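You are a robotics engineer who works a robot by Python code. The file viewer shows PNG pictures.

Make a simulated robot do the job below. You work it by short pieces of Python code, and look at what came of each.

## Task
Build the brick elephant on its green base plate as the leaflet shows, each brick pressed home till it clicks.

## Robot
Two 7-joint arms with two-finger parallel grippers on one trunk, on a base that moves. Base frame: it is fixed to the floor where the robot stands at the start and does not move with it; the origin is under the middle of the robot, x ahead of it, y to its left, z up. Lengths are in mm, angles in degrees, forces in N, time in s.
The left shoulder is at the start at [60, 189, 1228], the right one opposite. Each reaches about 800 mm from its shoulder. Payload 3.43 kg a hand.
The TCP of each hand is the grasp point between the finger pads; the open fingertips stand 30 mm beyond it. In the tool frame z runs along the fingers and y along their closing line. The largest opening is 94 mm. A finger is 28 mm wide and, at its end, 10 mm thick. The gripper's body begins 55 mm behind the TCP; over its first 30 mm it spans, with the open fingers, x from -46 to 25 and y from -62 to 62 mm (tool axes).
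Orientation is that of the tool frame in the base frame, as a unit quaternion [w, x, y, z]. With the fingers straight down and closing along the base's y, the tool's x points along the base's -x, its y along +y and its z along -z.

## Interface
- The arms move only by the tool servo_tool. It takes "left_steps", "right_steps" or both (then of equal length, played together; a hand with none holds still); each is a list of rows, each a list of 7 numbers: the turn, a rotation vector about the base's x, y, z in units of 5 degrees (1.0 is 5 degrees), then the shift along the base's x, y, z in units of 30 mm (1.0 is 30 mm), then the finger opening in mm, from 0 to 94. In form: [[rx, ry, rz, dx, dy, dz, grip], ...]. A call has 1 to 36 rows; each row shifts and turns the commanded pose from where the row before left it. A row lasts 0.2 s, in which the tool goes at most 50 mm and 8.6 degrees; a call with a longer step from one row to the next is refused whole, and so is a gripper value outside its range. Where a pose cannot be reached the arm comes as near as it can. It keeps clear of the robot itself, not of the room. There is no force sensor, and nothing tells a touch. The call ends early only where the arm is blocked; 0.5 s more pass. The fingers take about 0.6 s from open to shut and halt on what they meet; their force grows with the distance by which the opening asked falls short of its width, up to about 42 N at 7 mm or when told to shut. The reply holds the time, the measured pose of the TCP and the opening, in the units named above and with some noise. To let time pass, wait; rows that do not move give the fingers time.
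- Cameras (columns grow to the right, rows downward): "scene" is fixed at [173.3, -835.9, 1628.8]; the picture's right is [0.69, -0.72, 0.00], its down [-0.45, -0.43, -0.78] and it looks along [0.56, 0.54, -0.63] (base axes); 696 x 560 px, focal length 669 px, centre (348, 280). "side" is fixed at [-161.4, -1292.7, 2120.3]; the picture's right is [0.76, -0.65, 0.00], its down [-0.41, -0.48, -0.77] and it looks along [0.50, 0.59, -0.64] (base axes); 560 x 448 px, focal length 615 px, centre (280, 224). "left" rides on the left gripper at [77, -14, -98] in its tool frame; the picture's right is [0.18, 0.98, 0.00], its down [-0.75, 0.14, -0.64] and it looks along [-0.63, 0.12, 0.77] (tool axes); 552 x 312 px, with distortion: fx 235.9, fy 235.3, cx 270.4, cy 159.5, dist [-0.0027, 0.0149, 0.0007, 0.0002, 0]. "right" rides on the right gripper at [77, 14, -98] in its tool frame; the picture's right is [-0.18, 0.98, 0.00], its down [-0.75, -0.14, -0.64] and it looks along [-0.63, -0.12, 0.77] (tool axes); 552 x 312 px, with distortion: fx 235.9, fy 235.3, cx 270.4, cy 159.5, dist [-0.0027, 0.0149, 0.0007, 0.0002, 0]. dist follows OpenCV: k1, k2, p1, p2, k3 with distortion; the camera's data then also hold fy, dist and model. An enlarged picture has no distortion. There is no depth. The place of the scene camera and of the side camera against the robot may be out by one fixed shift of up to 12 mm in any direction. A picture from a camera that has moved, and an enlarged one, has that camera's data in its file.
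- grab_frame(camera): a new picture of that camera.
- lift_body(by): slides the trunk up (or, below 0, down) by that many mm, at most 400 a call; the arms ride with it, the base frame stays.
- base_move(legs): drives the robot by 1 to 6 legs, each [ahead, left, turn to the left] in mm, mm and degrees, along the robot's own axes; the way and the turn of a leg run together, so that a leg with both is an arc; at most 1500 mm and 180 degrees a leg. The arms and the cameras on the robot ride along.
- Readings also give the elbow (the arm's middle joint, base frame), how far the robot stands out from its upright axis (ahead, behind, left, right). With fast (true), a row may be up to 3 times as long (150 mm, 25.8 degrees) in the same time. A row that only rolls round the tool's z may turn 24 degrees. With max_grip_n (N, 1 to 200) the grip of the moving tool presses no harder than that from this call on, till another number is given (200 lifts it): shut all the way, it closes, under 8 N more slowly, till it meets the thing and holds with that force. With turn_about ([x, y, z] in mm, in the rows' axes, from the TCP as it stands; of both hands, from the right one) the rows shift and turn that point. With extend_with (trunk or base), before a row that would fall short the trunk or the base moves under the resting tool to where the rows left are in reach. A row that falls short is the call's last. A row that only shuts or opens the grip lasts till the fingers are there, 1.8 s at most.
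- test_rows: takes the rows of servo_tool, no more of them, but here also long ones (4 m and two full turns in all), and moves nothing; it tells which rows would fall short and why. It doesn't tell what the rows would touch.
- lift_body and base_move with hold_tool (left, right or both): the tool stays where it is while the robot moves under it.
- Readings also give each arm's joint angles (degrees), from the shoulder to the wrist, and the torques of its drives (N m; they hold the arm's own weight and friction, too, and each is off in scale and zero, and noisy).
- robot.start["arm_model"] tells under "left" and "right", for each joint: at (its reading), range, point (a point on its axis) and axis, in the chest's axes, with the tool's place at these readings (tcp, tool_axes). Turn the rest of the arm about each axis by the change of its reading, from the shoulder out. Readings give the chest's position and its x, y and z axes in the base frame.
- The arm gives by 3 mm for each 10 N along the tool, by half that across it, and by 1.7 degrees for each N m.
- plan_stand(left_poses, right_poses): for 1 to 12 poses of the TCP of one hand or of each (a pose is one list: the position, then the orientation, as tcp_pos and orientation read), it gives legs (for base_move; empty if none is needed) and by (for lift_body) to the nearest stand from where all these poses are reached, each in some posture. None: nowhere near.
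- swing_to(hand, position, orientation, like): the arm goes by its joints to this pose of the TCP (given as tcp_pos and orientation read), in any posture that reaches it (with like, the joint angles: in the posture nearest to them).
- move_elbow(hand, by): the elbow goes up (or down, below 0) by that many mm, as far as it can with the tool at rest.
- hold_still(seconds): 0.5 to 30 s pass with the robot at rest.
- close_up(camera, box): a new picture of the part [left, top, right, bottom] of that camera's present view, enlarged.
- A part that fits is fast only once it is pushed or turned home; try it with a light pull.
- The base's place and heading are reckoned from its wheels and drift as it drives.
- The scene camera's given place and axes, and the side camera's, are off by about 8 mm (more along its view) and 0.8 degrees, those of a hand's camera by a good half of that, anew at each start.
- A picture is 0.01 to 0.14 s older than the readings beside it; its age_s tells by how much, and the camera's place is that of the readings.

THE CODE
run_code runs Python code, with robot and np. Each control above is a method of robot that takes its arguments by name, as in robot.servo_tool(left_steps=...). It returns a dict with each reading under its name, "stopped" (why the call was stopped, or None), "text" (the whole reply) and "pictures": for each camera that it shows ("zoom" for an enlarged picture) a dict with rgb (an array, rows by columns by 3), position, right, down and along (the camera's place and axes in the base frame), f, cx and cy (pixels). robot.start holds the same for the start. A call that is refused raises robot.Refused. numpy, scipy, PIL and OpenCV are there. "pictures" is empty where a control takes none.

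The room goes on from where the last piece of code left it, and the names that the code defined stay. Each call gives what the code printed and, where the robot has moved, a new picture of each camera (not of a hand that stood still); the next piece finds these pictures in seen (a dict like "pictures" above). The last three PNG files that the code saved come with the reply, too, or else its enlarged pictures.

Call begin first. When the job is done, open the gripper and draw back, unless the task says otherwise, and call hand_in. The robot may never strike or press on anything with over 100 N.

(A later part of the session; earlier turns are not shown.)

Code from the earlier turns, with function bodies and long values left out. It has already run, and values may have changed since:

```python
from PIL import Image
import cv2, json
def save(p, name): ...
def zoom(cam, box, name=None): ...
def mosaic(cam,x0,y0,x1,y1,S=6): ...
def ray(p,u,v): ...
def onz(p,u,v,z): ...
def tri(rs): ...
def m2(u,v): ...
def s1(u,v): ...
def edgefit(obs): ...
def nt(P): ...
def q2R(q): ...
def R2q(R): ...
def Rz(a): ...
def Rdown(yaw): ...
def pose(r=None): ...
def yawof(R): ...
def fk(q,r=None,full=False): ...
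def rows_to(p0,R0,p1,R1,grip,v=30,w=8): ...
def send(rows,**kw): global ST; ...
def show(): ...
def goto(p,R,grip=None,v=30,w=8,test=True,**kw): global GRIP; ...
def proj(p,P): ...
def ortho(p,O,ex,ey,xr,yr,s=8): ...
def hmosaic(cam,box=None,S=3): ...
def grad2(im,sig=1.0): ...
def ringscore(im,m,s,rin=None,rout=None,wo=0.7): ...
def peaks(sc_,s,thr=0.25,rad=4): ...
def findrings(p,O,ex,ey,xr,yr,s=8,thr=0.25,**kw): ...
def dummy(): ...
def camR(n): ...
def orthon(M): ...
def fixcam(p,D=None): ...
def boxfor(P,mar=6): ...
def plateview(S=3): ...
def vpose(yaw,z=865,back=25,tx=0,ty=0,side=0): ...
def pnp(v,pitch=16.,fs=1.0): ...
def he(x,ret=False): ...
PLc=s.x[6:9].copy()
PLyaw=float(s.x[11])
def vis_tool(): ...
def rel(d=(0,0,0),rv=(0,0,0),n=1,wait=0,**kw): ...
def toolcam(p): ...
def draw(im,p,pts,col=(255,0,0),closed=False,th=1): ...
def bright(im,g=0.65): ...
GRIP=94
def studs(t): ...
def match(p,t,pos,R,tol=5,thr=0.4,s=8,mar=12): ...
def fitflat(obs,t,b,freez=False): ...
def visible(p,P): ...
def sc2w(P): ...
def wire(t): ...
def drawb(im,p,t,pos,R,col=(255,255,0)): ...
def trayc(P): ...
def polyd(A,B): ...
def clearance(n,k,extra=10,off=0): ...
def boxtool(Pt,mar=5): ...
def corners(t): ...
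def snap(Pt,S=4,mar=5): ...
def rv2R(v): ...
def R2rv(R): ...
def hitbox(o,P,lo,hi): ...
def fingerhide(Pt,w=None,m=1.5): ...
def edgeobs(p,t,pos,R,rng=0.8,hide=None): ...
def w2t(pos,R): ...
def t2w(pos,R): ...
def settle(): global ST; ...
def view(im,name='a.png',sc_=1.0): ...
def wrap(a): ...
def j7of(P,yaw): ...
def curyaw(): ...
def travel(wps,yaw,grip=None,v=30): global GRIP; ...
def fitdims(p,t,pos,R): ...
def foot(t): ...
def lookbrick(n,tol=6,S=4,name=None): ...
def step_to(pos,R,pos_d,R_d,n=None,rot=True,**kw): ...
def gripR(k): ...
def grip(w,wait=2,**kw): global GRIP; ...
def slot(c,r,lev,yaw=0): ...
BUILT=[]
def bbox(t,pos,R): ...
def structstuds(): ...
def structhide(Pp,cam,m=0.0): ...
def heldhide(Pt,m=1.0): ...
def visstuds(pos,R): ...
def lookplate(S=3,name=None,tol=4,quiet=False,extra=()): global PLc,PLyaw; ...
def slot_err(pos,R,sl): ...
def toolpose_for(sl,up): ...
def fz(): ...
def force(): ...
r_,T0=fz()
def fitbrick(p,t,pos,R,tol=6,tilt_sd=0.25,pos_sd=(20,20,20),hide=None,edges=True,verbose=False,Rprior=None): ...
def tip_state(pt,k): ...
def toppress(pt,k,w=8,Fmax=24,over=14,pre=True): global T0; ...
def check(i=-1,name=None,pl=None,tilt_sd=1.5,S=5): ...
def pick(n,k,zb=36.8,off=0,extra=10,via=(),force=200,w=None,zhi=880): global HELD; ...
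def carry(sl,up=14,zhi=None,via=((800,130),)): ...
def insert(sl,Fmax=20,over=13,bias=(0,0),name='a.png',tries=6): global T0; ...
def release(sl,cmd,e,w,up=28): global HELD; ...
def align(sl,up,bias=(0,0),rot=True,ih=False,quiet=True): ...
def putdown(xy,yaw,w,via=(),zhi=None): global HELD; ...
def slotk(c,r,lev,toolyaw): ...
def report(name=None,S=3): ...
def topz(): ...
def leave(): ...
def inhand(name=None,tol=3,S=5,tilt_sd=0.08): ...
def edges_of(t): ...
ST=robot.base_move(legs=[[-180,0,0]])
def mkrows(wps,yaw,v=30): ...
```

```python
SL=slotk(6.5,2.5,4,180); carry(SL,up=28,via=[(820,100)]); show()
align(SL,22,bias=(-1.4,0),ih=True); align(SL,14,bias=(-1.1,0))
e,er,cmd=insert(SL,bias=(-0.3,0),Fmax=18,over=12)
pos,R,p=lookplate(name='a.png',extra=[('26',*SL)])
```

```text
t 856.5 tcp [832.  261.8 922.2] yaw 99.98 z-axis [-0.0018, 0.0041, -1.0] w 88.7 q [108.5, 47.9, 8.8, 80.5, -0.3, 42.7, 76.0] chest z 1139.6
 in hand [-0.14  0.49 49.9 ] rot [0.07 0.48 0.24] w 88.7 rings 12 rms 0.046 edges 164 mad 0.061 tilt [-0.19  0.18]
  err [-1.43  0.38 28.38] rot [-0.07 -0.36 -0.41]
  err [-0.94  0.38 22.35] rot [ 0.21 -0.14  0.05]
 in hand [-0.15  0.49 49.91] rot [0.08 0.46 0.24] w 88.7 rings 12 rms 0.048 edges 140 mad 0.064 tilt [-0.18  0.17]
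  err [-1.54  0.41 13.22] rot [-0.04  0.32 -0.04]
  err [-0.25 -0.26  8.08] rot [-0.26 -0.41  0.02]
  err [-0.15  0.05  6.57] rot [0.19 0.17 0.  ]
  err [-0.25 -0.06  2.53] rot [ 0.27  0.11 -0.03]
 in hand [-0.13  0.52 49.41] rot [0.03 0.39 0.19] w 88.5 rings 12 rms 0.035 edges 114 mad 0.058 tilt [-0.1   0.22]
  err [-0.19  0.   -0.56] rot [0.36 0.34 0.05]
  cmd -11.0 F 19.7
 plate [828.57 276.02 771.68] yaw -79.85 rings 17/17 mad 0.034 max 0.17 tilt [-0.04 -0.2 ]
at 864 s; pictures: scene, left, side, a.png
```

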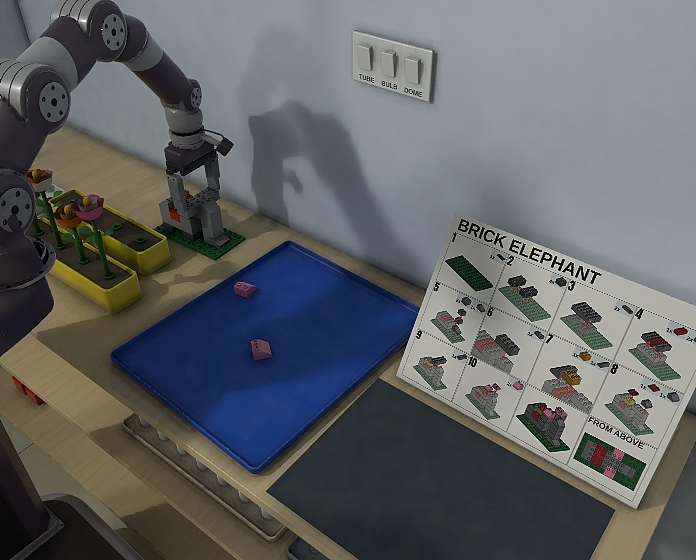

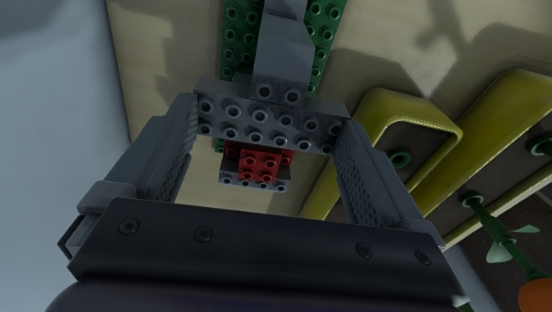

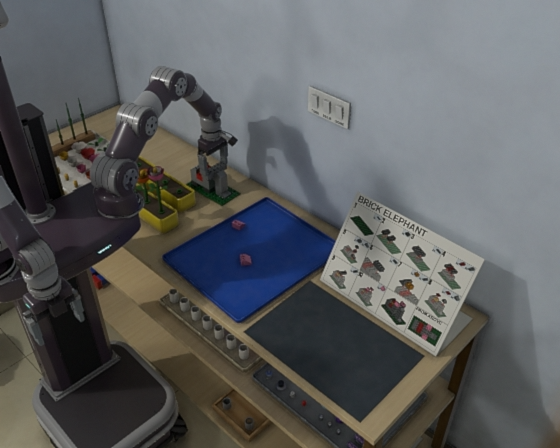

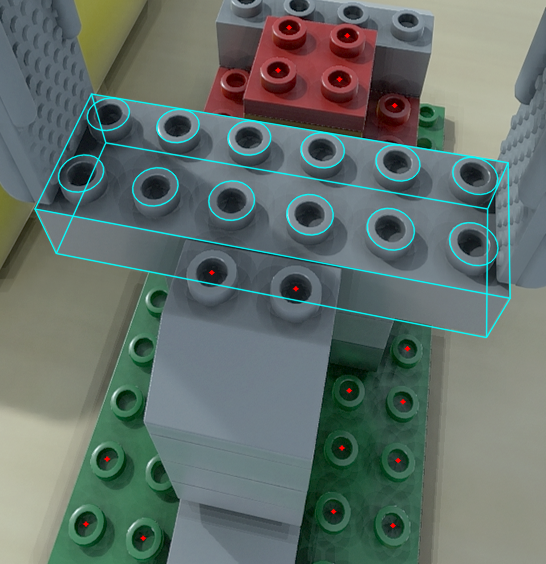

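```python
e[2]=0; release(SL,cmd,e,94); leave(); toppress(SL[0]+[-1,0,23.3],2,w=8,Fmax=22,over=13); leave(); grip(94)
travel([PLc+Rz(PLyaw)@[5,-35,155]],PLyaw+90); rel(wait=1); report('b.png'); check()
def start_on(sl,tries=6,low=1.3):
    global T0
    align(sl,8.5,ih=True); align(sl,6.0); _,T0=fz()
    for k in range(tries):
        e,er=align(sl,None)
        d=Rz(PLyaw)@np.r_[-0.8*e[:2],0]
        rel(d+[0,0,4.7-e[2]] if e[2]>5.9 else d+[0,0,-1.2],wait=1); z=4.7 if e[2]>5.9 else e[2]-1.2
        rel([0,0,low-z],wait=2); cmd=low
        e,er=align(sl,None); print('  F %.1f'%force())
        if np.abs(e[:2]).max()<0.45 and e[2]<3.3: return e,er,cmd
        rel(np.r_[0,0,6.3-cmd],n=2,wait=2)
    raise RuntimeError('not engaged')
pick('P2',0,off=0,force=30,zb=36.3,via=[(800,100)])
SLf=slotk(6.5,4.5,5,90); print(SLf[1][:,0]); carry(SLf,up=14); show()
e,er,cmd=start_on(SLf)
pos,R,p=lookplate(name='a.png',extra=[('S2',*SLf)])
```

```text
tip [-0.38 -0.61  2.5 ] [0.05 0.05 0.  ]
  pressed: cmd -14.5 F 24.2 tip [ 0.45 -0.17 -0.42] [ 0.28  0.18 -0.02]
 plate [827.88 277.83 770.24] yaw -79.86 rings 46/46 mad 0.036 max 0.25 tilt [-0.07  0.07]
 heights: RED 2: -0.11 [-0.13 -0.08]; G3 4: 0.09 [-0.06 0.21]; S4 4: 0.04 [0.03 0.06]; RP 4: 0.03 [-0.18 0.19]; S2 2: 0.07 [0.05 0.08]; C 12: -0.00 [-0.10 0.07]
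 plate [827.91 277.83 770.19] yaw -79.87 rings 46/46 mad 0.040 max 0.22 tilt [-0.07  0.06]
 check C [ 0.08  0.36 -0.5 ] rot [ 0.01 -0.09  0.07] rings 12 rms 0.077 edges 174 mad 0.089 tilt [-0.09 -0.01]
P2 tool [-2.87 -2.65 68.52] world [ 691.98 -112.82  764.27] yaw -29.36 rings 2 rms 0.018 edges 133 mad 0.045 tilt [-0.06 -0.03]
P2 tool [ 0.14 -0.35 57.69] world [ 691.35 -113.36  764.41] yaw -29.33 rings 2 rms 0.032 edges 117 mad 0.040 tilt [-0.06 -0.09]
P2 tool [ 0.16  1.44 37.38] world [ 691.85 -114.24  764.32] yaw -29.53 rings 2 rms 0.021 edges 82 mad 0.054 tilt [-0.03 -0.03]
P2 tool [ 0.64  0.34 35.  ] world [ 690.87 -112.66  764.1 ] yaw -29.41 rings 2 rms 0.013 edges 82 mad 0.038 tilt [-0.01 -0.03]
 in hand [ 0.61  0.29 35.12] rot [0.23 0.38 0.44] w 30.3 rings 2 rms 0.032 edges 58 mad 0.053 tilt [ 0.02 -0.02]
[0. 1. 0.]
t 895.7 tcp [863.7 267.6 911.3] yaw 10.55 z-axis [-0.0022, 0.0018, -1.0] w 30.4 q [107.7, 55.0, 7.9, 69.8, -0.2, 47.2, -12.7] chest z 1142.1
 in hand [ 0.7   0.29 34.84] rot [0.27 0.51 0.18] w 30.4 rings 2 rms 0.171 edges 58 mad 0.053 tilt [-0.01  0.1 ]
  err [-1.87 -0.89 13.41] rot [-0.54 -0.29  0.05]
  err [ 0.04 -0.75  7.71] rot [ 0.34 -0.29  0.04]
  err [-0.42  0.02  6.13] rot [0.11 0.14 0.14]
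  err [ 0.08 -0.    3.  ] rot [0.1  0.12 0.07]
  F 4.8
 plate [828.65 276.52 770.6 ] yaw -79.99 rings 21/21 mad 0.040 max 0.15 tilt [-0.12  0.17]
at 898 s; pictures: scene, left, side, b.png, a.png
```

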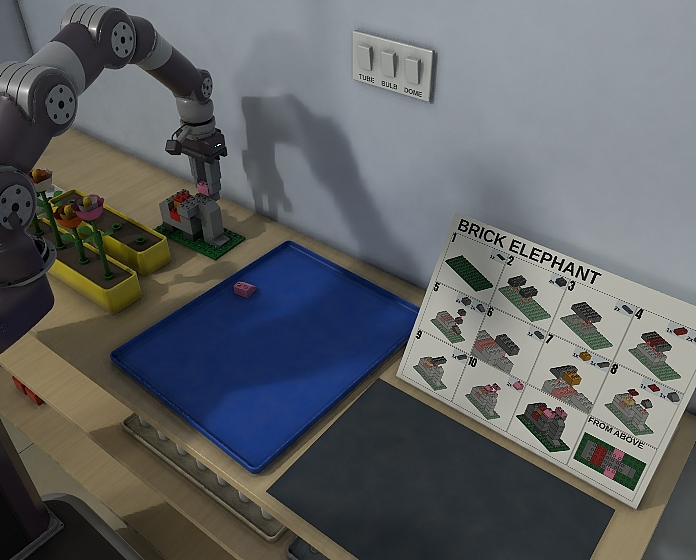

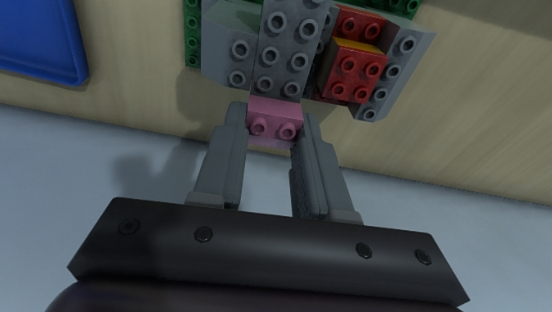

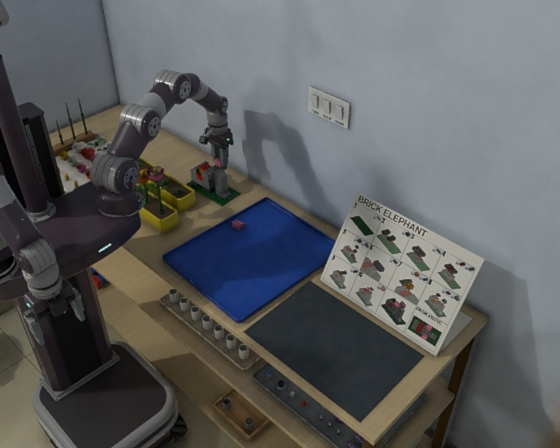

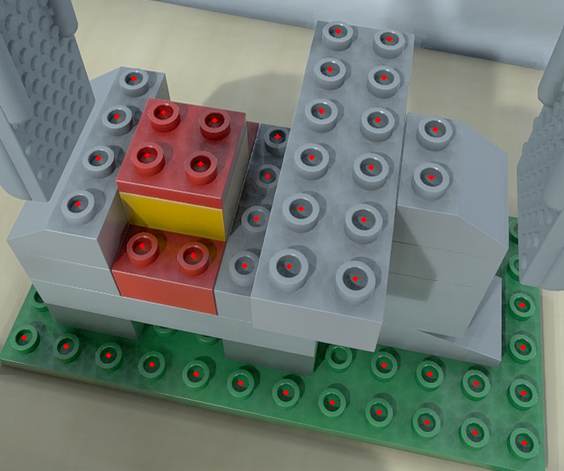

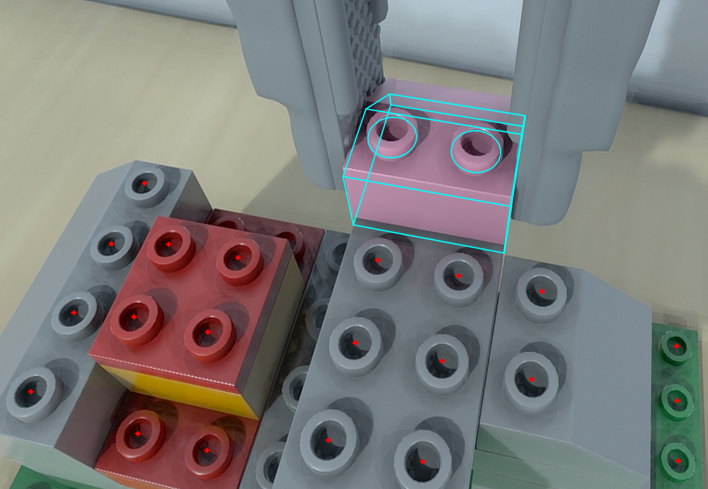

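```python
grip(42); rel([0,0,28],n=3,wait=1)
BUILT.append(('P2','S2',SLf[0]+[0,0,2.9],SLf[1])); HELD=None
grip(60); check()
leave(); print(clearance('P1',0,extra=8))
p0,_=pose(); travel([[820,120,p0[2]],[790,20,900]],-100,grip=40)
pick('P1',2,off=0,extra=8,force=30,zb=36.3)
SLn=slotk(6.5,0.5,5,90); print(SLn[1][:,0])
p0,_=pose(); travel([[790,20,900]],-40); carry(SLn,up=14,via=[(800,120)]); show()
e,er,cmd=start_on(SLn)
pos,R,p=lookplate(name='a.png',extra=[('S2',*SLn)])
```

```text
plate [828.98 277.53 771.73] yaw -79.86 rings 23/23 mad 0.028 max 0.31 tilt [-0.17  0.08]
 check P2 [-0.12  0.29 -0.5 ] rot [0.73 0.41 0.14] rings 2 rms 0.049 edges 110 mad 0.077 tilt [ 0.41 -0.73]
(3.5, 'rim')
P1 tool [ 1.79  2.73 68.66] world [778.17  44.17 764.06] yaw 17.58 rings 2 rms 0.029 edges 63 mad 0.044 tilt [-0.02  0.  ]
P1 tool [ 0.11 -0.19 56.82] world [778.34  43.8  764.98] yaw 17.60 rings 2 rms 0.018 edges 87 mad 0.048 tilt [-0.02  0.04]
P1 tool [-0.58  0.46 36.49] world [778.23  43.14 764.31] yaw 17.62 rings 2 rms 0.027 edges 87 mad 0.039 tilt [0.   0.04]
 in hand [-1.62  0.37 36.5 ] rot [0.25 0.16 0.31] w 30.8 rings 2 rms 0.067 edges 40 mad 0.016 tilt [0. 0.]
[ 0. -1. -0.]
t 921.5 tcp [799.2 255.4 914.6] yaw 10.21 z-axis [0.0018, 0.0022, -1.0] w 30.7 q [109.4, 40.7, 18.1, 84.8, -0.2, 36.2, -14.7] chest z 1143.6
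 in hand [-1.74  0.47 36.73] rot [0.25 0.15 0.43] w 30.7 rings 2 rms 0.091 edges 43 mad 0.031 tilt [-0.    0.02]
  err [-0.22  0.53 14.28] rot [ 0.09 -0.13 -0.31]
  err [0.22 0.73 8.37] rot [ 0.01 -0.13  0.22]
  err [-0.41  0.01  6.8 ] rot [ 0.02 -0.13  0.2 ]
  err [-0.63 -0.21  3.56] rot [ 0.18 -0.24  0.14]
  F 5.3
  err [-0.47 -0.18  4.54] rot [ 0.04 -0.11  0.2 ]
  err [0.15 0.28 3.06] rot [ 0.02 -0.11  0.23]
  F 2.6
 plate [828.38 277.48 770.62] yaw -80.10 rings 24/24 mad 0.023 max 0.13 tilt [-0.17 -0.03]
at 927 s; pictures: scene, left, side, a.png
```

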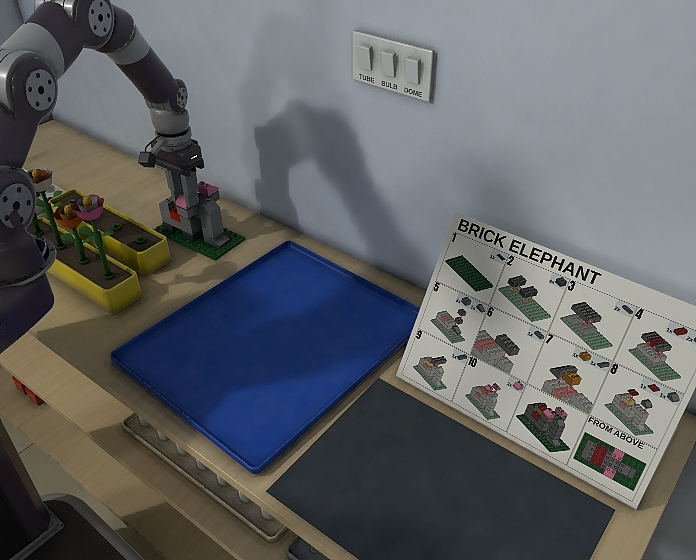

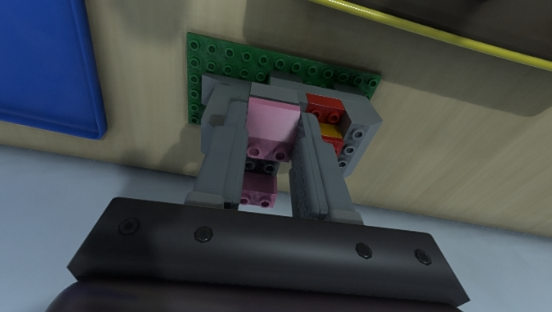

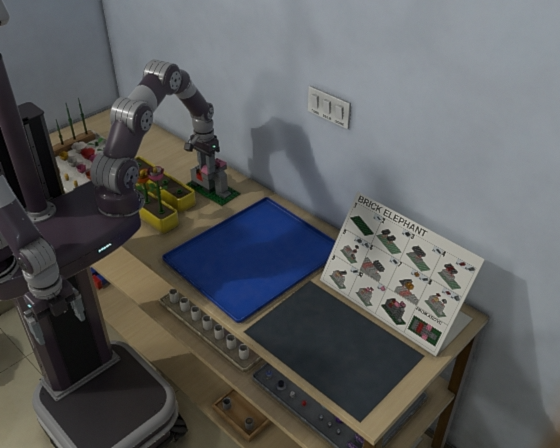

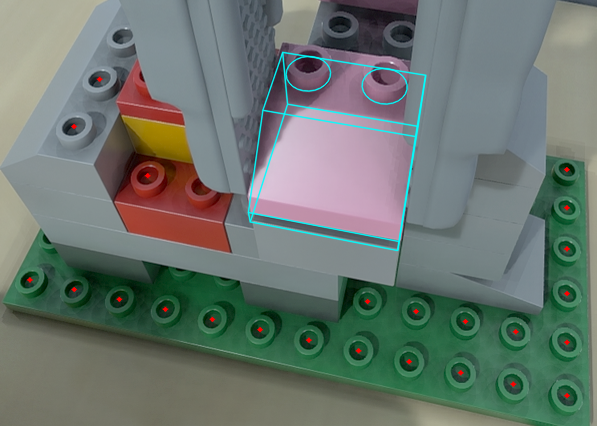

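```python
grip(42); rel([0,0,30],n=3,wait=1)
BUILT.append(('P1','S2',SLn[0]+[0,0,2.9],SLn[1])); HELD=None
grip(60); check(); leave()
pt=(SLn[0]+SLf[0])/2+[0,0,23.3]; print(pt)
Pw=PLc+Rz(PLyaw)@pt; p0,_=pose()
travel([[Pw[0],Pw[1],max(p0[2],Pw[2]+55)]],PLyaw+180,grip=50); rel(wait=1)
Rpre=(rv2R([-0.2,0,0])@Rdown(180)).T
for up in (12,7,4.8):
    e,er,pos,R=tip_state(pt,2); print(e,er)
    step_to(pos+R@pt,R,np.array([0,0,30+up]),Rpre)
e,er,_,_=tip_state(pt,2); _,T0=fz(); cmd=e[2]; print('tip',e,er,ST['left_gripper_width'])
while cmd>-21:
    rel([0,0,-3],wait=2); cmd-=3; F=force(); e,er,_,_=tip_state(pt,2); print('cmd %.1f F %.1f'%(cmd,F),e,er)
    if F>34 or ST['stopped'] or abs(er[0])>1.5: break
lookplate(name='a.png',extra=[('S2',*SLn),('S2',*SLf)]);
```

```text
plate [829.22 277.46 770.22] yaw -80.07 rings 32/32 mad 0.029 max 0.37 tilt [-0.18  0.07]
 check P1 [ 0.25 -0.25  0.92] rot [-0.06 -0.35  0.19] rings 2 rms 0.042 edges 49 mad 0.031 tilt [ 0.35 -0.06]
[ 16.    0.  115.2]
[-1.   -0.75 24.15] [-0.21 -0.18 -0.42]
[ 0.17  0.44 12.42] [0.14 0.08 0.06]
[-0.44  0.18  7.31] [-0.35 -0.24  0.07]
tip [ 0.6  -0.82  4.9 ] [0.03 0.03 0.09] 50.5
cmd 1.9 F 1.7 [0.32 0.22 2.94] [0.05 0.06 0.07]
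cmd -1.1 F 6.9 [0.41 0.54 2.44] [0.05 0.12 0.08]
cmd -4.1 F 12.2 [0.39 0.55 2.26] [0.21 0.15 0.08]
cmd -7.1 F 17.9 [0.35 0.76 1.96] [0.45 0.19 0.1 ]
cmd -10.1 F 18.8 [ 0.24  0.23 -0.49] [0.47 0.09 0.09]
cmd -13.1 F 23.5 [ 0.26  0.18 -0.58] [0.43 0.12 0.11]
cmd -16.1 F 29.5 [ 0.26  0.14 -0.68] [0.47 0.13 0.12]
cmd -19.1 F 33.9 [ 0.23  0.18 -0.74] [0.49 0.08 0.13]
cmd -22.1 F 38.9 [ 0.23  0.16 -0.79] [0.52 0.08 0.13]
 plate [828.5  277.32 771.22] yaw -79.99 rings 27/27 mad 0.048 max 0.17 tilt [-0.01  0.04]
at 942 s; pictures: scene, right, left, side, a.png
```

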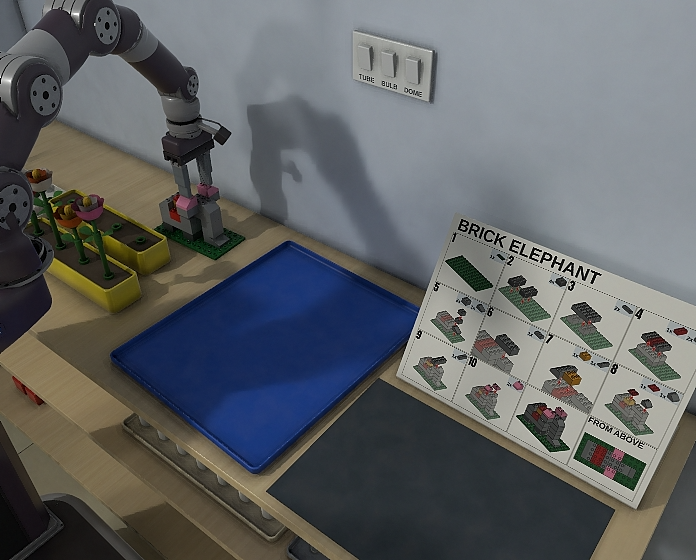

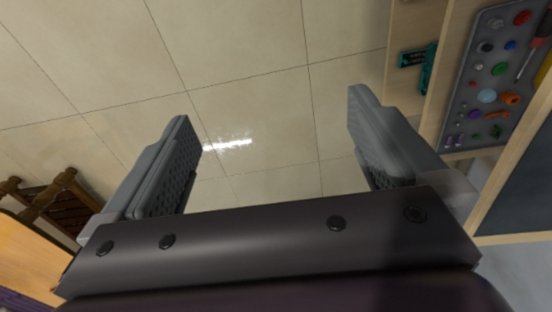

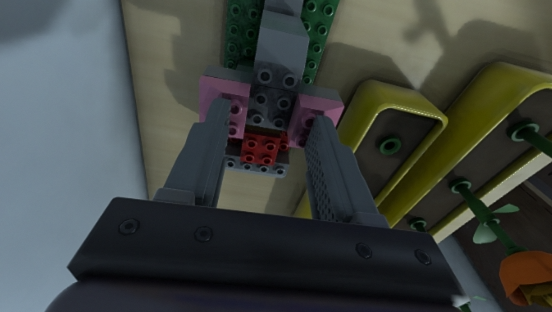

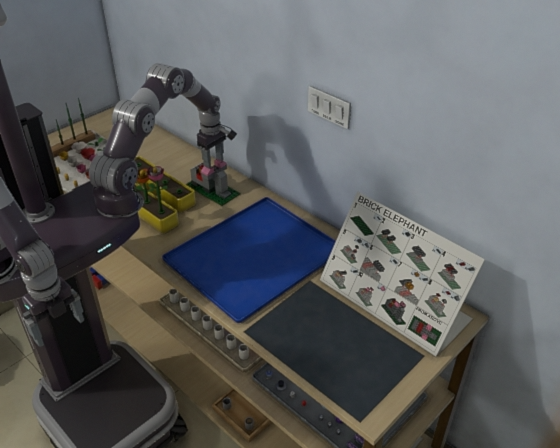

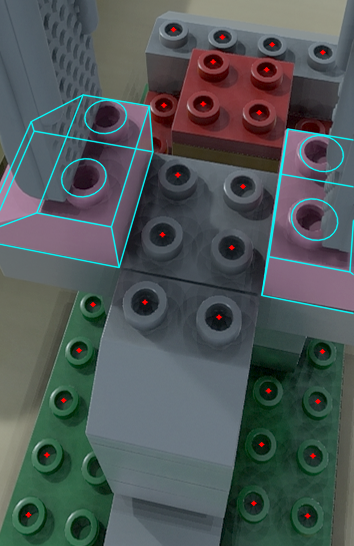

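```python
rel([0,0,-cmd+24],n=4,wait=1)
BUILT[-2]=('P2','S2',*SLf); BUILT[-1]=('P1','S2',*SLn)
grip(94); leave()
travel([PLc+Rz(PLyaw)@[40,0,170]],PLyaw+180); rel(wait=1); report(); pl=lookplate(); check('P1',pl=pl); check('P2',pl=pl)
travel([PLc+Rz(PLyaw)@[0,-30,170]],PLyaw+90); rel(wait=1); report('a.png')
travel([[780,100,950],[680,-60,930]],0); rel(wait=1); show()
ps=hmosaic('scene',[150,175,255,268],6); im=cv2.resize(bright(ps['rgb'],0.6),None,fx=2,fy=2,interpolation=cv2.INTER_CUBIC); Image.fromarray(im).save('b.png')
```

```text
plate [828.92 276.   771.32] yaw -80.04 rings 38/38 mad 0.050 max 0.64 tilt [-0.11  0.  ]
 heights: RED 1: -0.17 [-0.17 -0.17]; S4 4: 0.12 [0.07 0.15]; RP 4: -0.11 [-0.23 0.03]; S2 2: 0.00 [-0.03 0.04]; C 4: -0.04 [-0.15 0.03]; P2 2: 0.15 [0.14 0.16]; P1 2: -0.09 [-0.13 -0.04]
 plate [828.92 276.01 771.25] yaw -80.04 rings 38/38 mad 0.056 max 0.59 tilt [-0.09 -0.02]
 check P1 [-2.45 -0.49 -3.42] rot [ 0.59  1.22 -0.02] rings 2 rms 0.115 edges 91 mad 0.051 tilt [-1.22  0.59]
 check P2 [0.66 0.19 0.88] rot [ 1.93 -1.27  0.25] rings 2 rms 0.092 edges 85 mad 0.065 tilt [-1.27 -1.93]
 plate [828.8  276.63 770.95] yaw -80.00 rings 36/36 mad 0.034 max 0.28 tilt [-0.23  0.08]
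 heights: RED 2: -0.16 [-0.18 -0.15]; G3 1: 0.28 [0.28 0.28]; S4 4: 0.12 [0.07 0.17]; RP 4: 0.04 [-0.18 0.27]; S2 2: 0.10 [0.06 0.13]; C 2: 0.05 [0.03 0.07]; P2 2: -0.43 [-0.45 -0.41]; P1 2: 0.05 [-0.03 0.12]
t 953.2 tcp [681.2 -59.4 929.6] yaw -0.11 z-axis [-0.002, 0.006, -1.0] w 93.5 q [60.6, 15.6, 31.0, 112.1, -0.7, 21.5, 24.3] chest z 1137.1
at 953 s; pictures: scene, right, left, side, a.png, b.png
```

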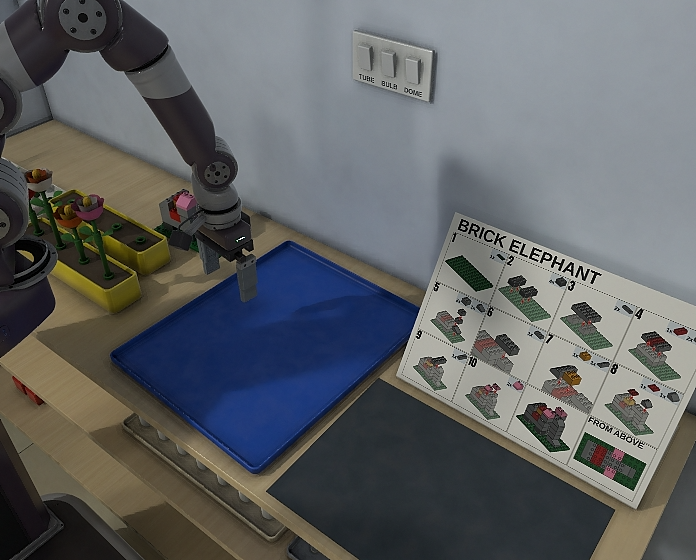

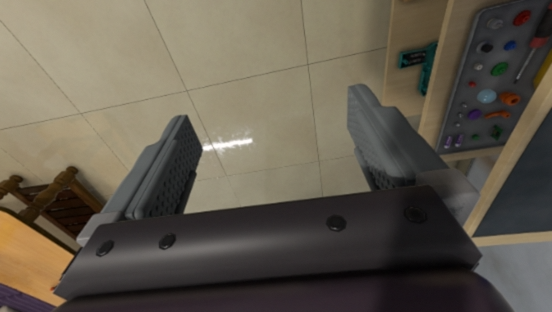

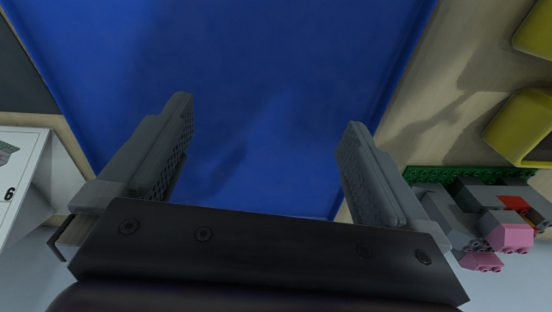

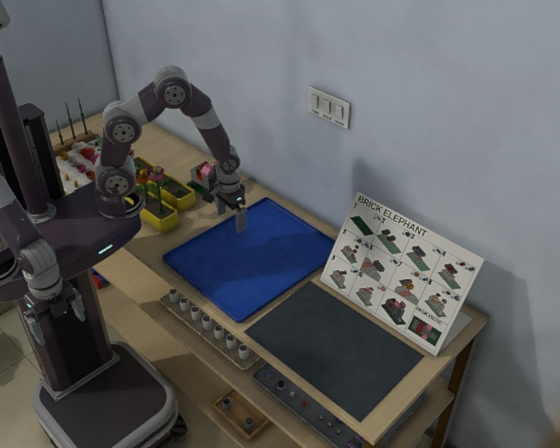

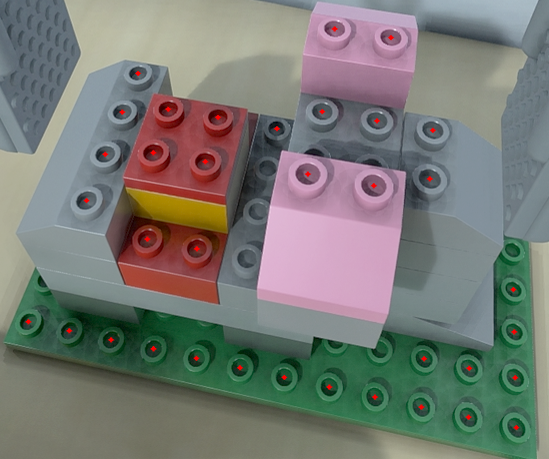

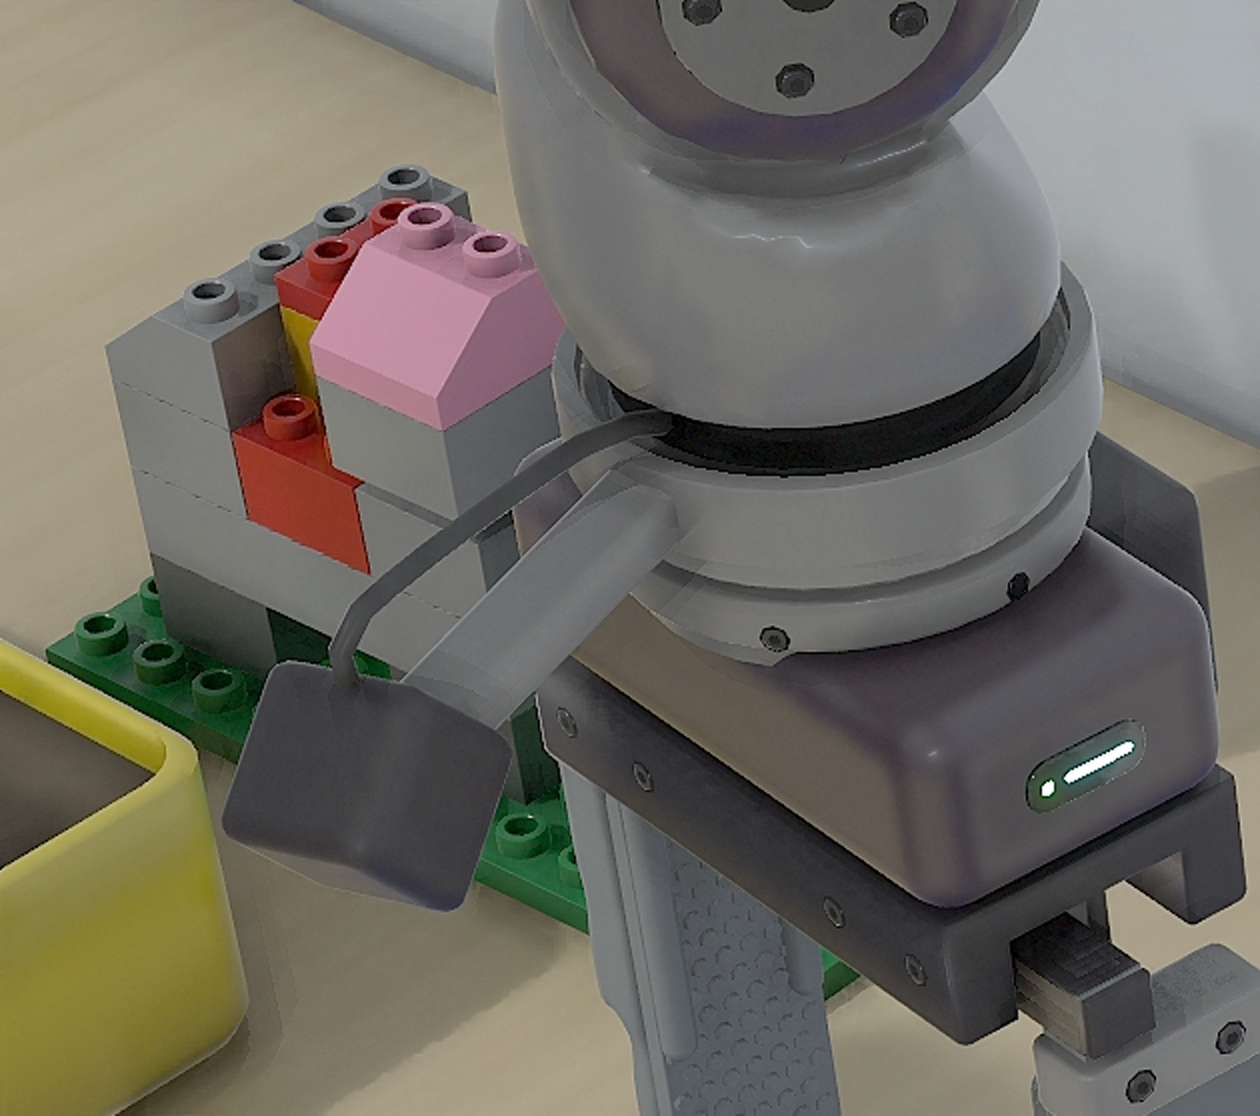

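```python
travel([[800,-150,900]],0); rel(wait=1)
def seams(name='b.png'):
    ps=hmosaic('scene',[150,175,255,268],6); im=cv2.resize(bright(ps['rgb'],0.6),None,fx=2,fy=2,interpolation=cv2.INTER_CUBIC); Image.fromarray(im[100:1090,20:1180]).save(name)
seams()
```

```text
at 955 s; pictures: scene, left, side, b.png
```

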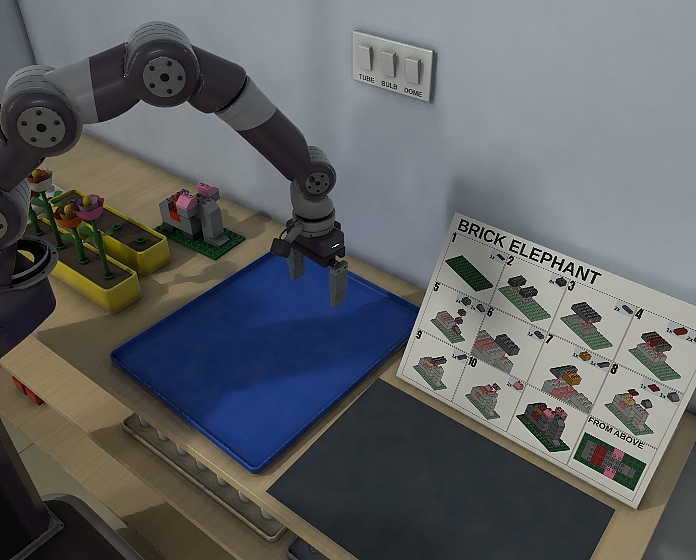

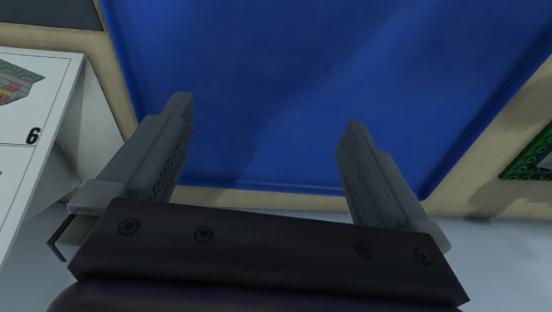

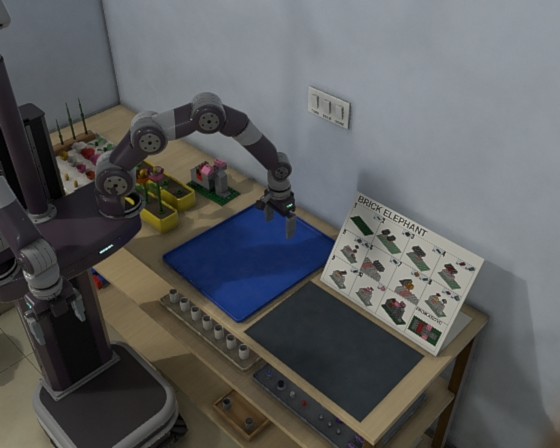

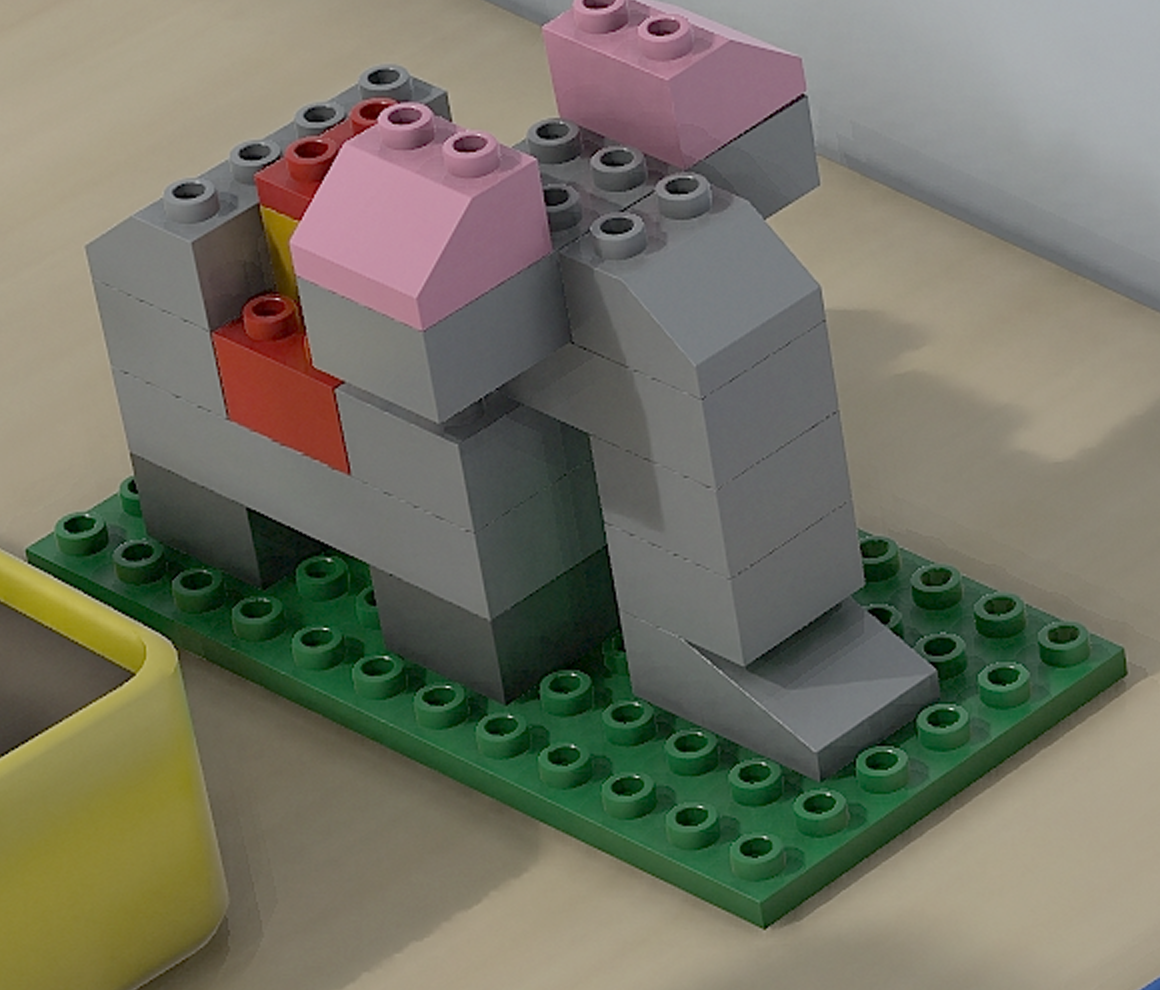

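```python
pt=(SLn[0]+SLf[0])/2+[0,0,19.2]; Pw=PLc+Rz(PLyaw)@pt
travel([[800,-100,945],[810,120,945],[Pw[0],Pw[1],Pw[2]+60]],PLyaw+180,grip=61); rel(wait=2)
Rpre=(rv2R([-0.55,0,0])@Rdown(180)).T
for up in (14,9,6.5):
    e,er,pos,R=tip_state(pt,2); print(e,er)
    step_to(pos+R@pt,R,np.array([0,0,30+up]),Rpre)
for i in range(4):
    e,er,pos,R=tip_state(pt,2); print('tip',e,er,ST['left_gripper_width'])
    if abs(e[1]-0.35)<0.6: break
    rel(Rz(PLyaw)@[-0.7*e[0],-0.7*(e[1]-0.35),2],wait=1); rel([0,0,-2],wait=2)
rel([0,0,2-e[2]],wait=2); e,er,pos,R=tip_state(pt,2); print('tip',e,er)
_,T0=fz(); cmd=e[2]
if e[2]<3:
  while cmd>-19:
    rel([0,0,-3],wait=2); cmd-=3; F=force(); e,er,_,_=tip_state(pt,2); print('cmd %.1f F %.1f'%(cmd,F),e,er)
    if F>31 or ST['stopped'] or abs(er[0])>1.6: break
rel([0,0,-cmd+28],n=4,wait=1); grip(94); leave()
travel([PLc+Rz(PLyaw)@[0,-30,170]],PLyaw+90); rel(wait=1); report()
travel([[800,100,945],[800,-150,920]],0); rel(wait=1); seams()
```

```text
[ 0.25 -0.38 27.87] [-0.06  0.14 -0.15]
[-0.56 -0.05 15.25] [-0.57 -0.18 -0.17]
[ 0.32 -0.61  8.58] [-0.2   0.07  0.32]
tip [-0.19  0.45  7.66] [-0.66 -0.24 -0.18] 61.7
tip [0.18 0.32 1.49] [-0.72 -0.25 -0.16]
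cmd -1.5 F 2.8 [-0.09  0.85 -0.04] [-0.46 -0.2  -0.22]
cmd -4.5 F 7.4 [-0.02  1.12 -0.37] [-0.23 -0.12 -0.23]
cmd -7.5 F 12.9 [-0.03  1.12 -0.5 ] [-0.16 -0.14 -0.23]
cmd -10.5 F 17.7 [-0.12  1.08 -0.86] [-0.06 -0.18 -0.24]
cmd -13.5 F 21.5 [-0.13  1.05 -0.96] [-0.03 -0.18 -0.23]
cmd -16.5 F 28.2 [-0.14  1.07 -1.  ] [-0.    0.02 -0.22]
cmd -19.5 F 32.2 [-0.15  1.06 -1.09] [ 0.   -0.05 -0.22]
 plate [829.53 277.45 771.33] yaw -80.01 rings 37/37 mad 0.046 max 0.17 tilt [-0.29 -0.15]
 heights: RED 2: -0.35 [-0.35 -0.35]; G3 1: 0.16 [0.16 0.16]; S4 4: 0.00 [-0.10 0.12]; RP 4: -0.14 [-0.34 0.15]; S2 2: 0.18 [0.12 0.25]; C 2: 0.04 [0.02 0.07]; P2 2: 0.14 [0.08 0.19]; P1 2: 0.07 [0.00 0.14]
at 979 s; pictures: scene, left, side, b.png
```

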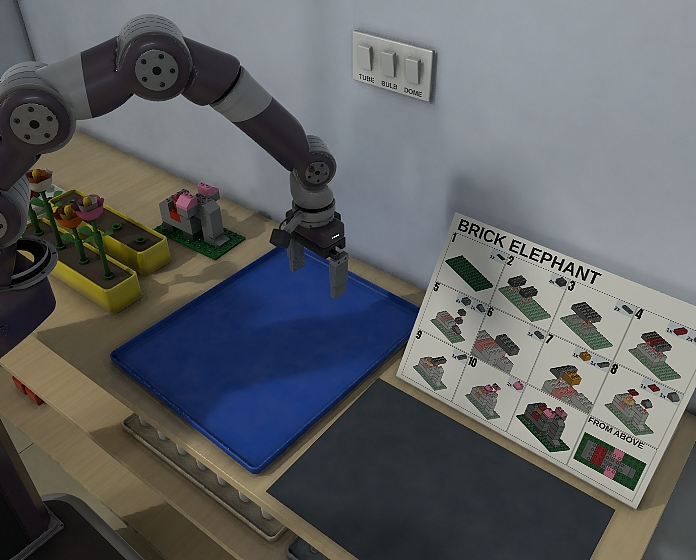

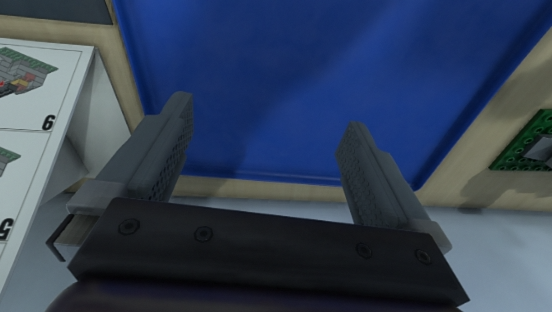

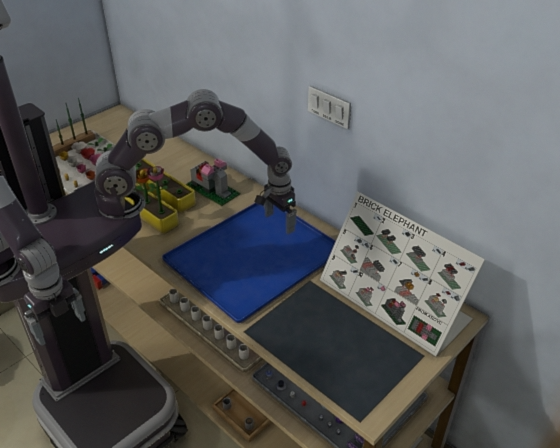

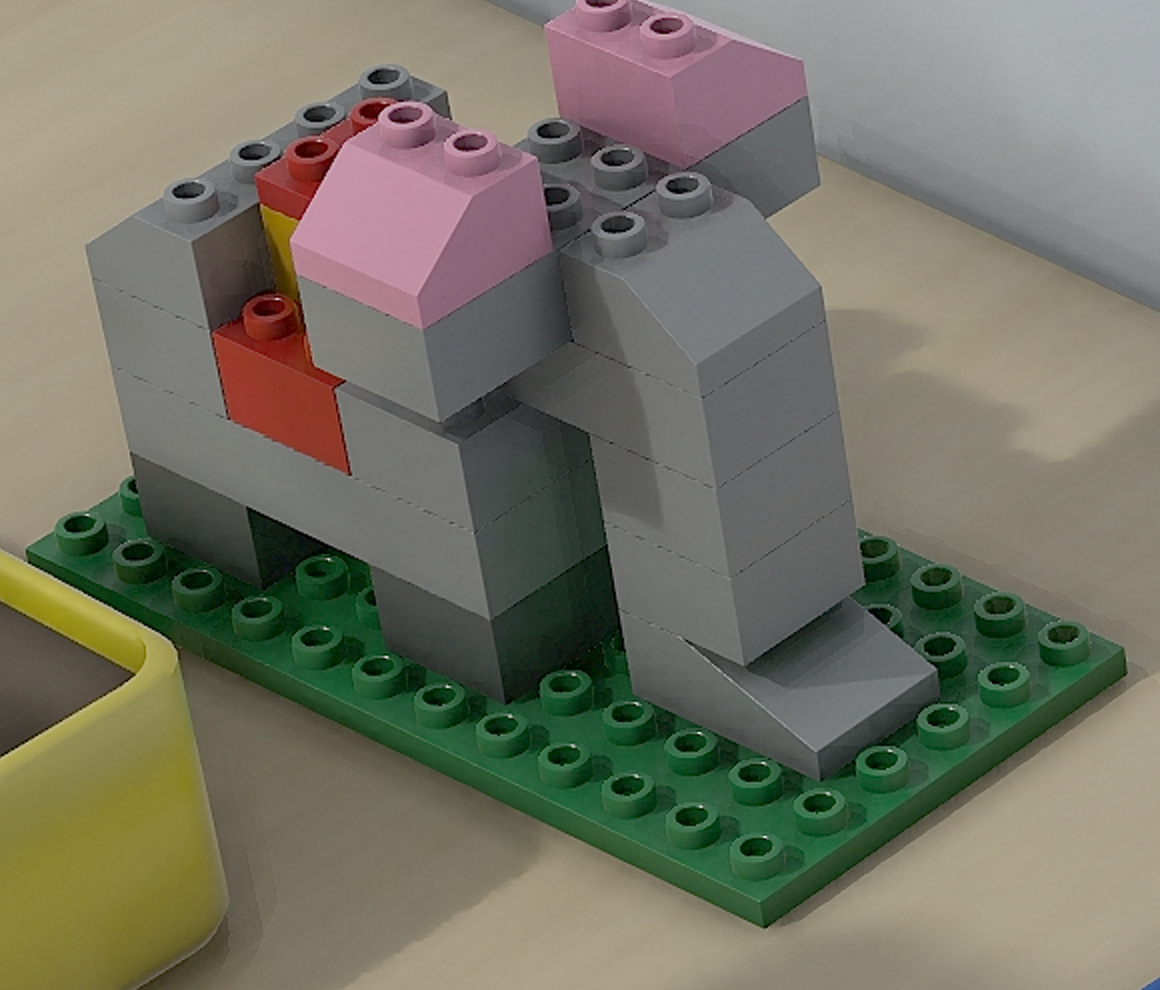

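```python
def sideview(name):
    pos,R=w2t(PLc,Rz(PLyaw)); C=np.array([[x,y,z] for x in(-90,90) for y in(-50,50) for z in(-5,115)])
    p=snap(pos+C@R.T,4); view(bright(p['rgb']),name,0.9)
travel([[800,100,950],PLc+Rz(PLyaw)@[-50,0,178]],PLyaw); goto(PLc+Rz(PLyaw)@[-105,0,170],Rdown(PLyaw)); rel(wait=1); show()
sideview('a.png')
goto(PLc+Rz(PLyaw)@[-20,0,178],Rdown(PLyaw)); travel([PLc+Rz(PLyaw)@[0,18,172]],PLyaw+90); travel([PLc+Rz(PLyaw)@[0,20,170]],PLyaw+265); rel(wait=1); show()
report('b.png')
```

```text
t 984.2 tcp [811.8 380.5 943. ] yaw -80.02 z-axis [-0.0013, -0.0015, -1.0] w 94.0 q [121.4, 50.6, 13.3, 61.4, 0.1, 54.6, -117.2] chest z 1137.9
t 993.6 tcp [850.1 281.8 939.8] yaw -175.19 z-axis [-0.0001, 0.002, -1.0] w 94.0 q [109.7, 45.9, 17.1, 66.2, -0.1, 50.7, 159.7] chest z 1137.9
 plate [829.61 276.68 770.95] yaw -80.13 rings 37/37 mad 0.047 max 0.22 tilt [0.02 0.01]
 heights: RED 2: -0.07 [-0.09 -0.05]; G3 4: 0.22 [0.16 0.28]; S4 4: 0.35 [0.32 0.36]; RP 4: 0.14 [-0.01 0.31]; S2 2: -0.30 [-0.32 -0.27]; C 2: -0.22 [-0.22 -0.21]; P2 2: -0.50 [-0.52 -0.47]; P1 2: -0.05 [-0.08 -0.01]
at 994 s; pictures: scene, left, side, a.png, b.png
```

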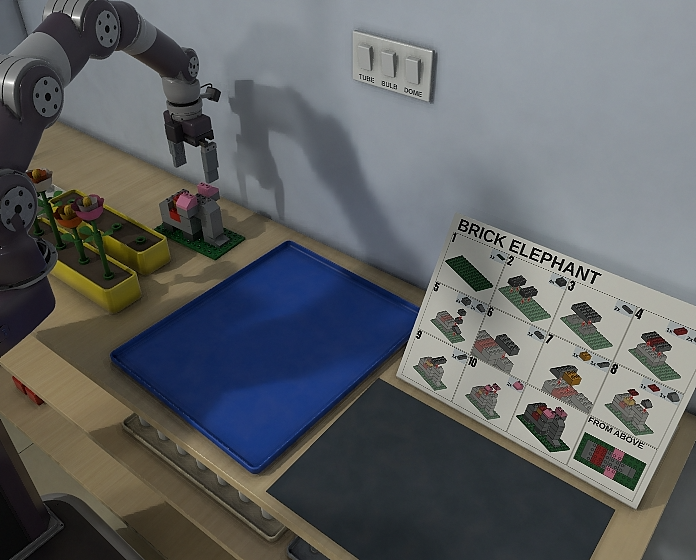

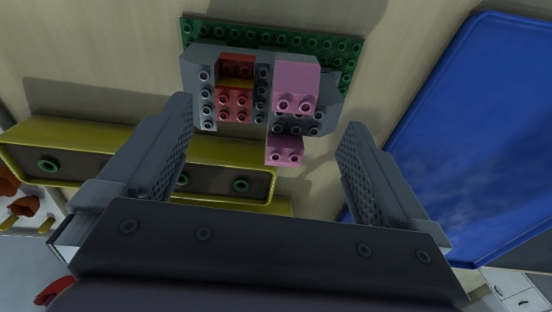

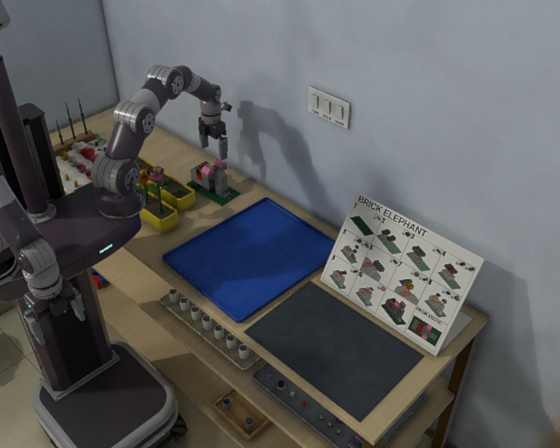

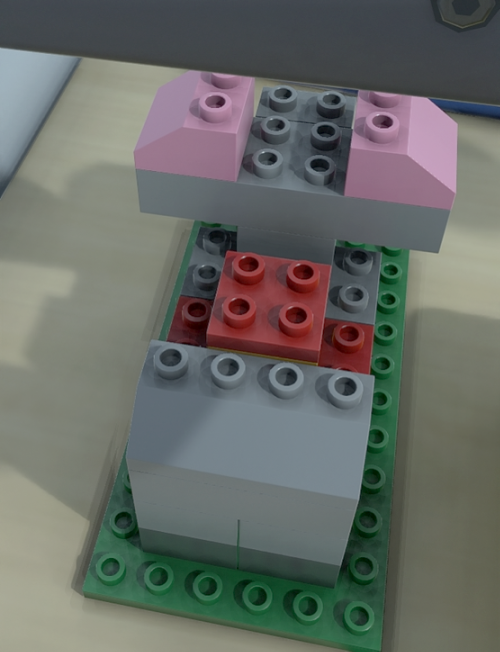

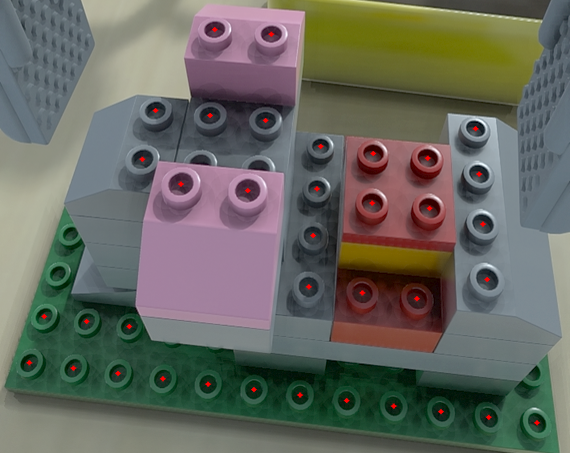

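```python
pt=slot(6.5,2.5,4)[0]+[0,0,23.3]; Pw=PLc+Rz(PLyaw)@pt
p0,_=pose(); travel([[Pw[0],Pw[1],p0[2]]],PLyaw+180); grip(3); rel(wait=1)
Rpre=(rv2R([-0.25,0,0])@Rdown(180)).T
for up in (26,22,10,2.5):
    e,er,pos,R=tip_state(pt,2); print(e,er,ST['left_gripper_width'])
    if up<20 and abs(e[1])>1.8: raise RuntimeError('off centre')
    step_to(pos+R@pt,R,np.array([0,0,30+up]),Rpre,rot=up>20)
e,er,_,_=tip_state(pt,2); _,T0=fz(); cmd=e[2]; print('tip',e,er)
while cmd>-15:
    rel([0,0,-3.5],wait=2); cmd-=3.5; F=force()
    if F>26 or ST['stopped']: break
e,er,_,_=tip_state(pt,2); print('cmd %.1f F %.1f'%(cmd,F),e,er)
rel([0,0,-cmd+45],n=5,wait=1); grip(94); leave()
travel([PLc+Rz(PLyaw)@[0,-30,172]],PLyaw+90); rel(wait=1); report()
travel([[800,100,950],[780,-170,960]],0); ST=robot.hold_still(seconds=3); show(); seams()
now=robot.grab_frame(camera='scene')['pictures']['scene']['rgb']
Image.fromarray(np.hstack([robot.start['pictures']['scene']['rgb'],now]).astype(np.uint8)).save('a.png')
```

```text
[-0.29 -0.05 42.64] [ 0.07  0.06 -0.03] 8.2
[ 0.91 -0.47 25.98] [-0.07  0.02 -0.02] 4.3
[-0.55  0.46 21.92] [-0.51 -0.29 -0.05] 4.3
[0.01 0.47 9.78] [-0.51 -0.31 -0.01] 4.3
tip [ 0.88 -0.06  3.21] [-0.5  -0.28 -0.01]
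cmd -17.8 F 29.4 [ 1.07 -0.08 -0.62] [-0.03 -0.05  0.01]
 plate [829.29 278.09 770.07] yaw -79.89 rings 36/36 mad 0.047 max 0.19 tilt [-0.32 -0.08]
 heights: RED 2: -0.35 [-0.36 -0.34]; G3 1: 0.17 [0.17 0.17]; S4 4: -0.00 [-0.14 0.12]; RP 4: -0.16 [-0.38 0.09]; S2 2: 0.19 [0.13 0.24]; C 2: 0.04 [0.02 0.06]; P2 2: 0.13 [0.09 0.17]; P1 2: 0.06 [0.01 0.12]
t 1021.6 tcp [ 779.2 -171.1  960.4] yaw -0.34 z-axis [-0.002, -0.002, -1.0] w 93.3 q [53.0, 33.0, 23.2, 79.7, 0.2, 43.9, 30.9] chest z 1143.3
at 1022 s; pictures: scene, left, side, b.png, a.png
```

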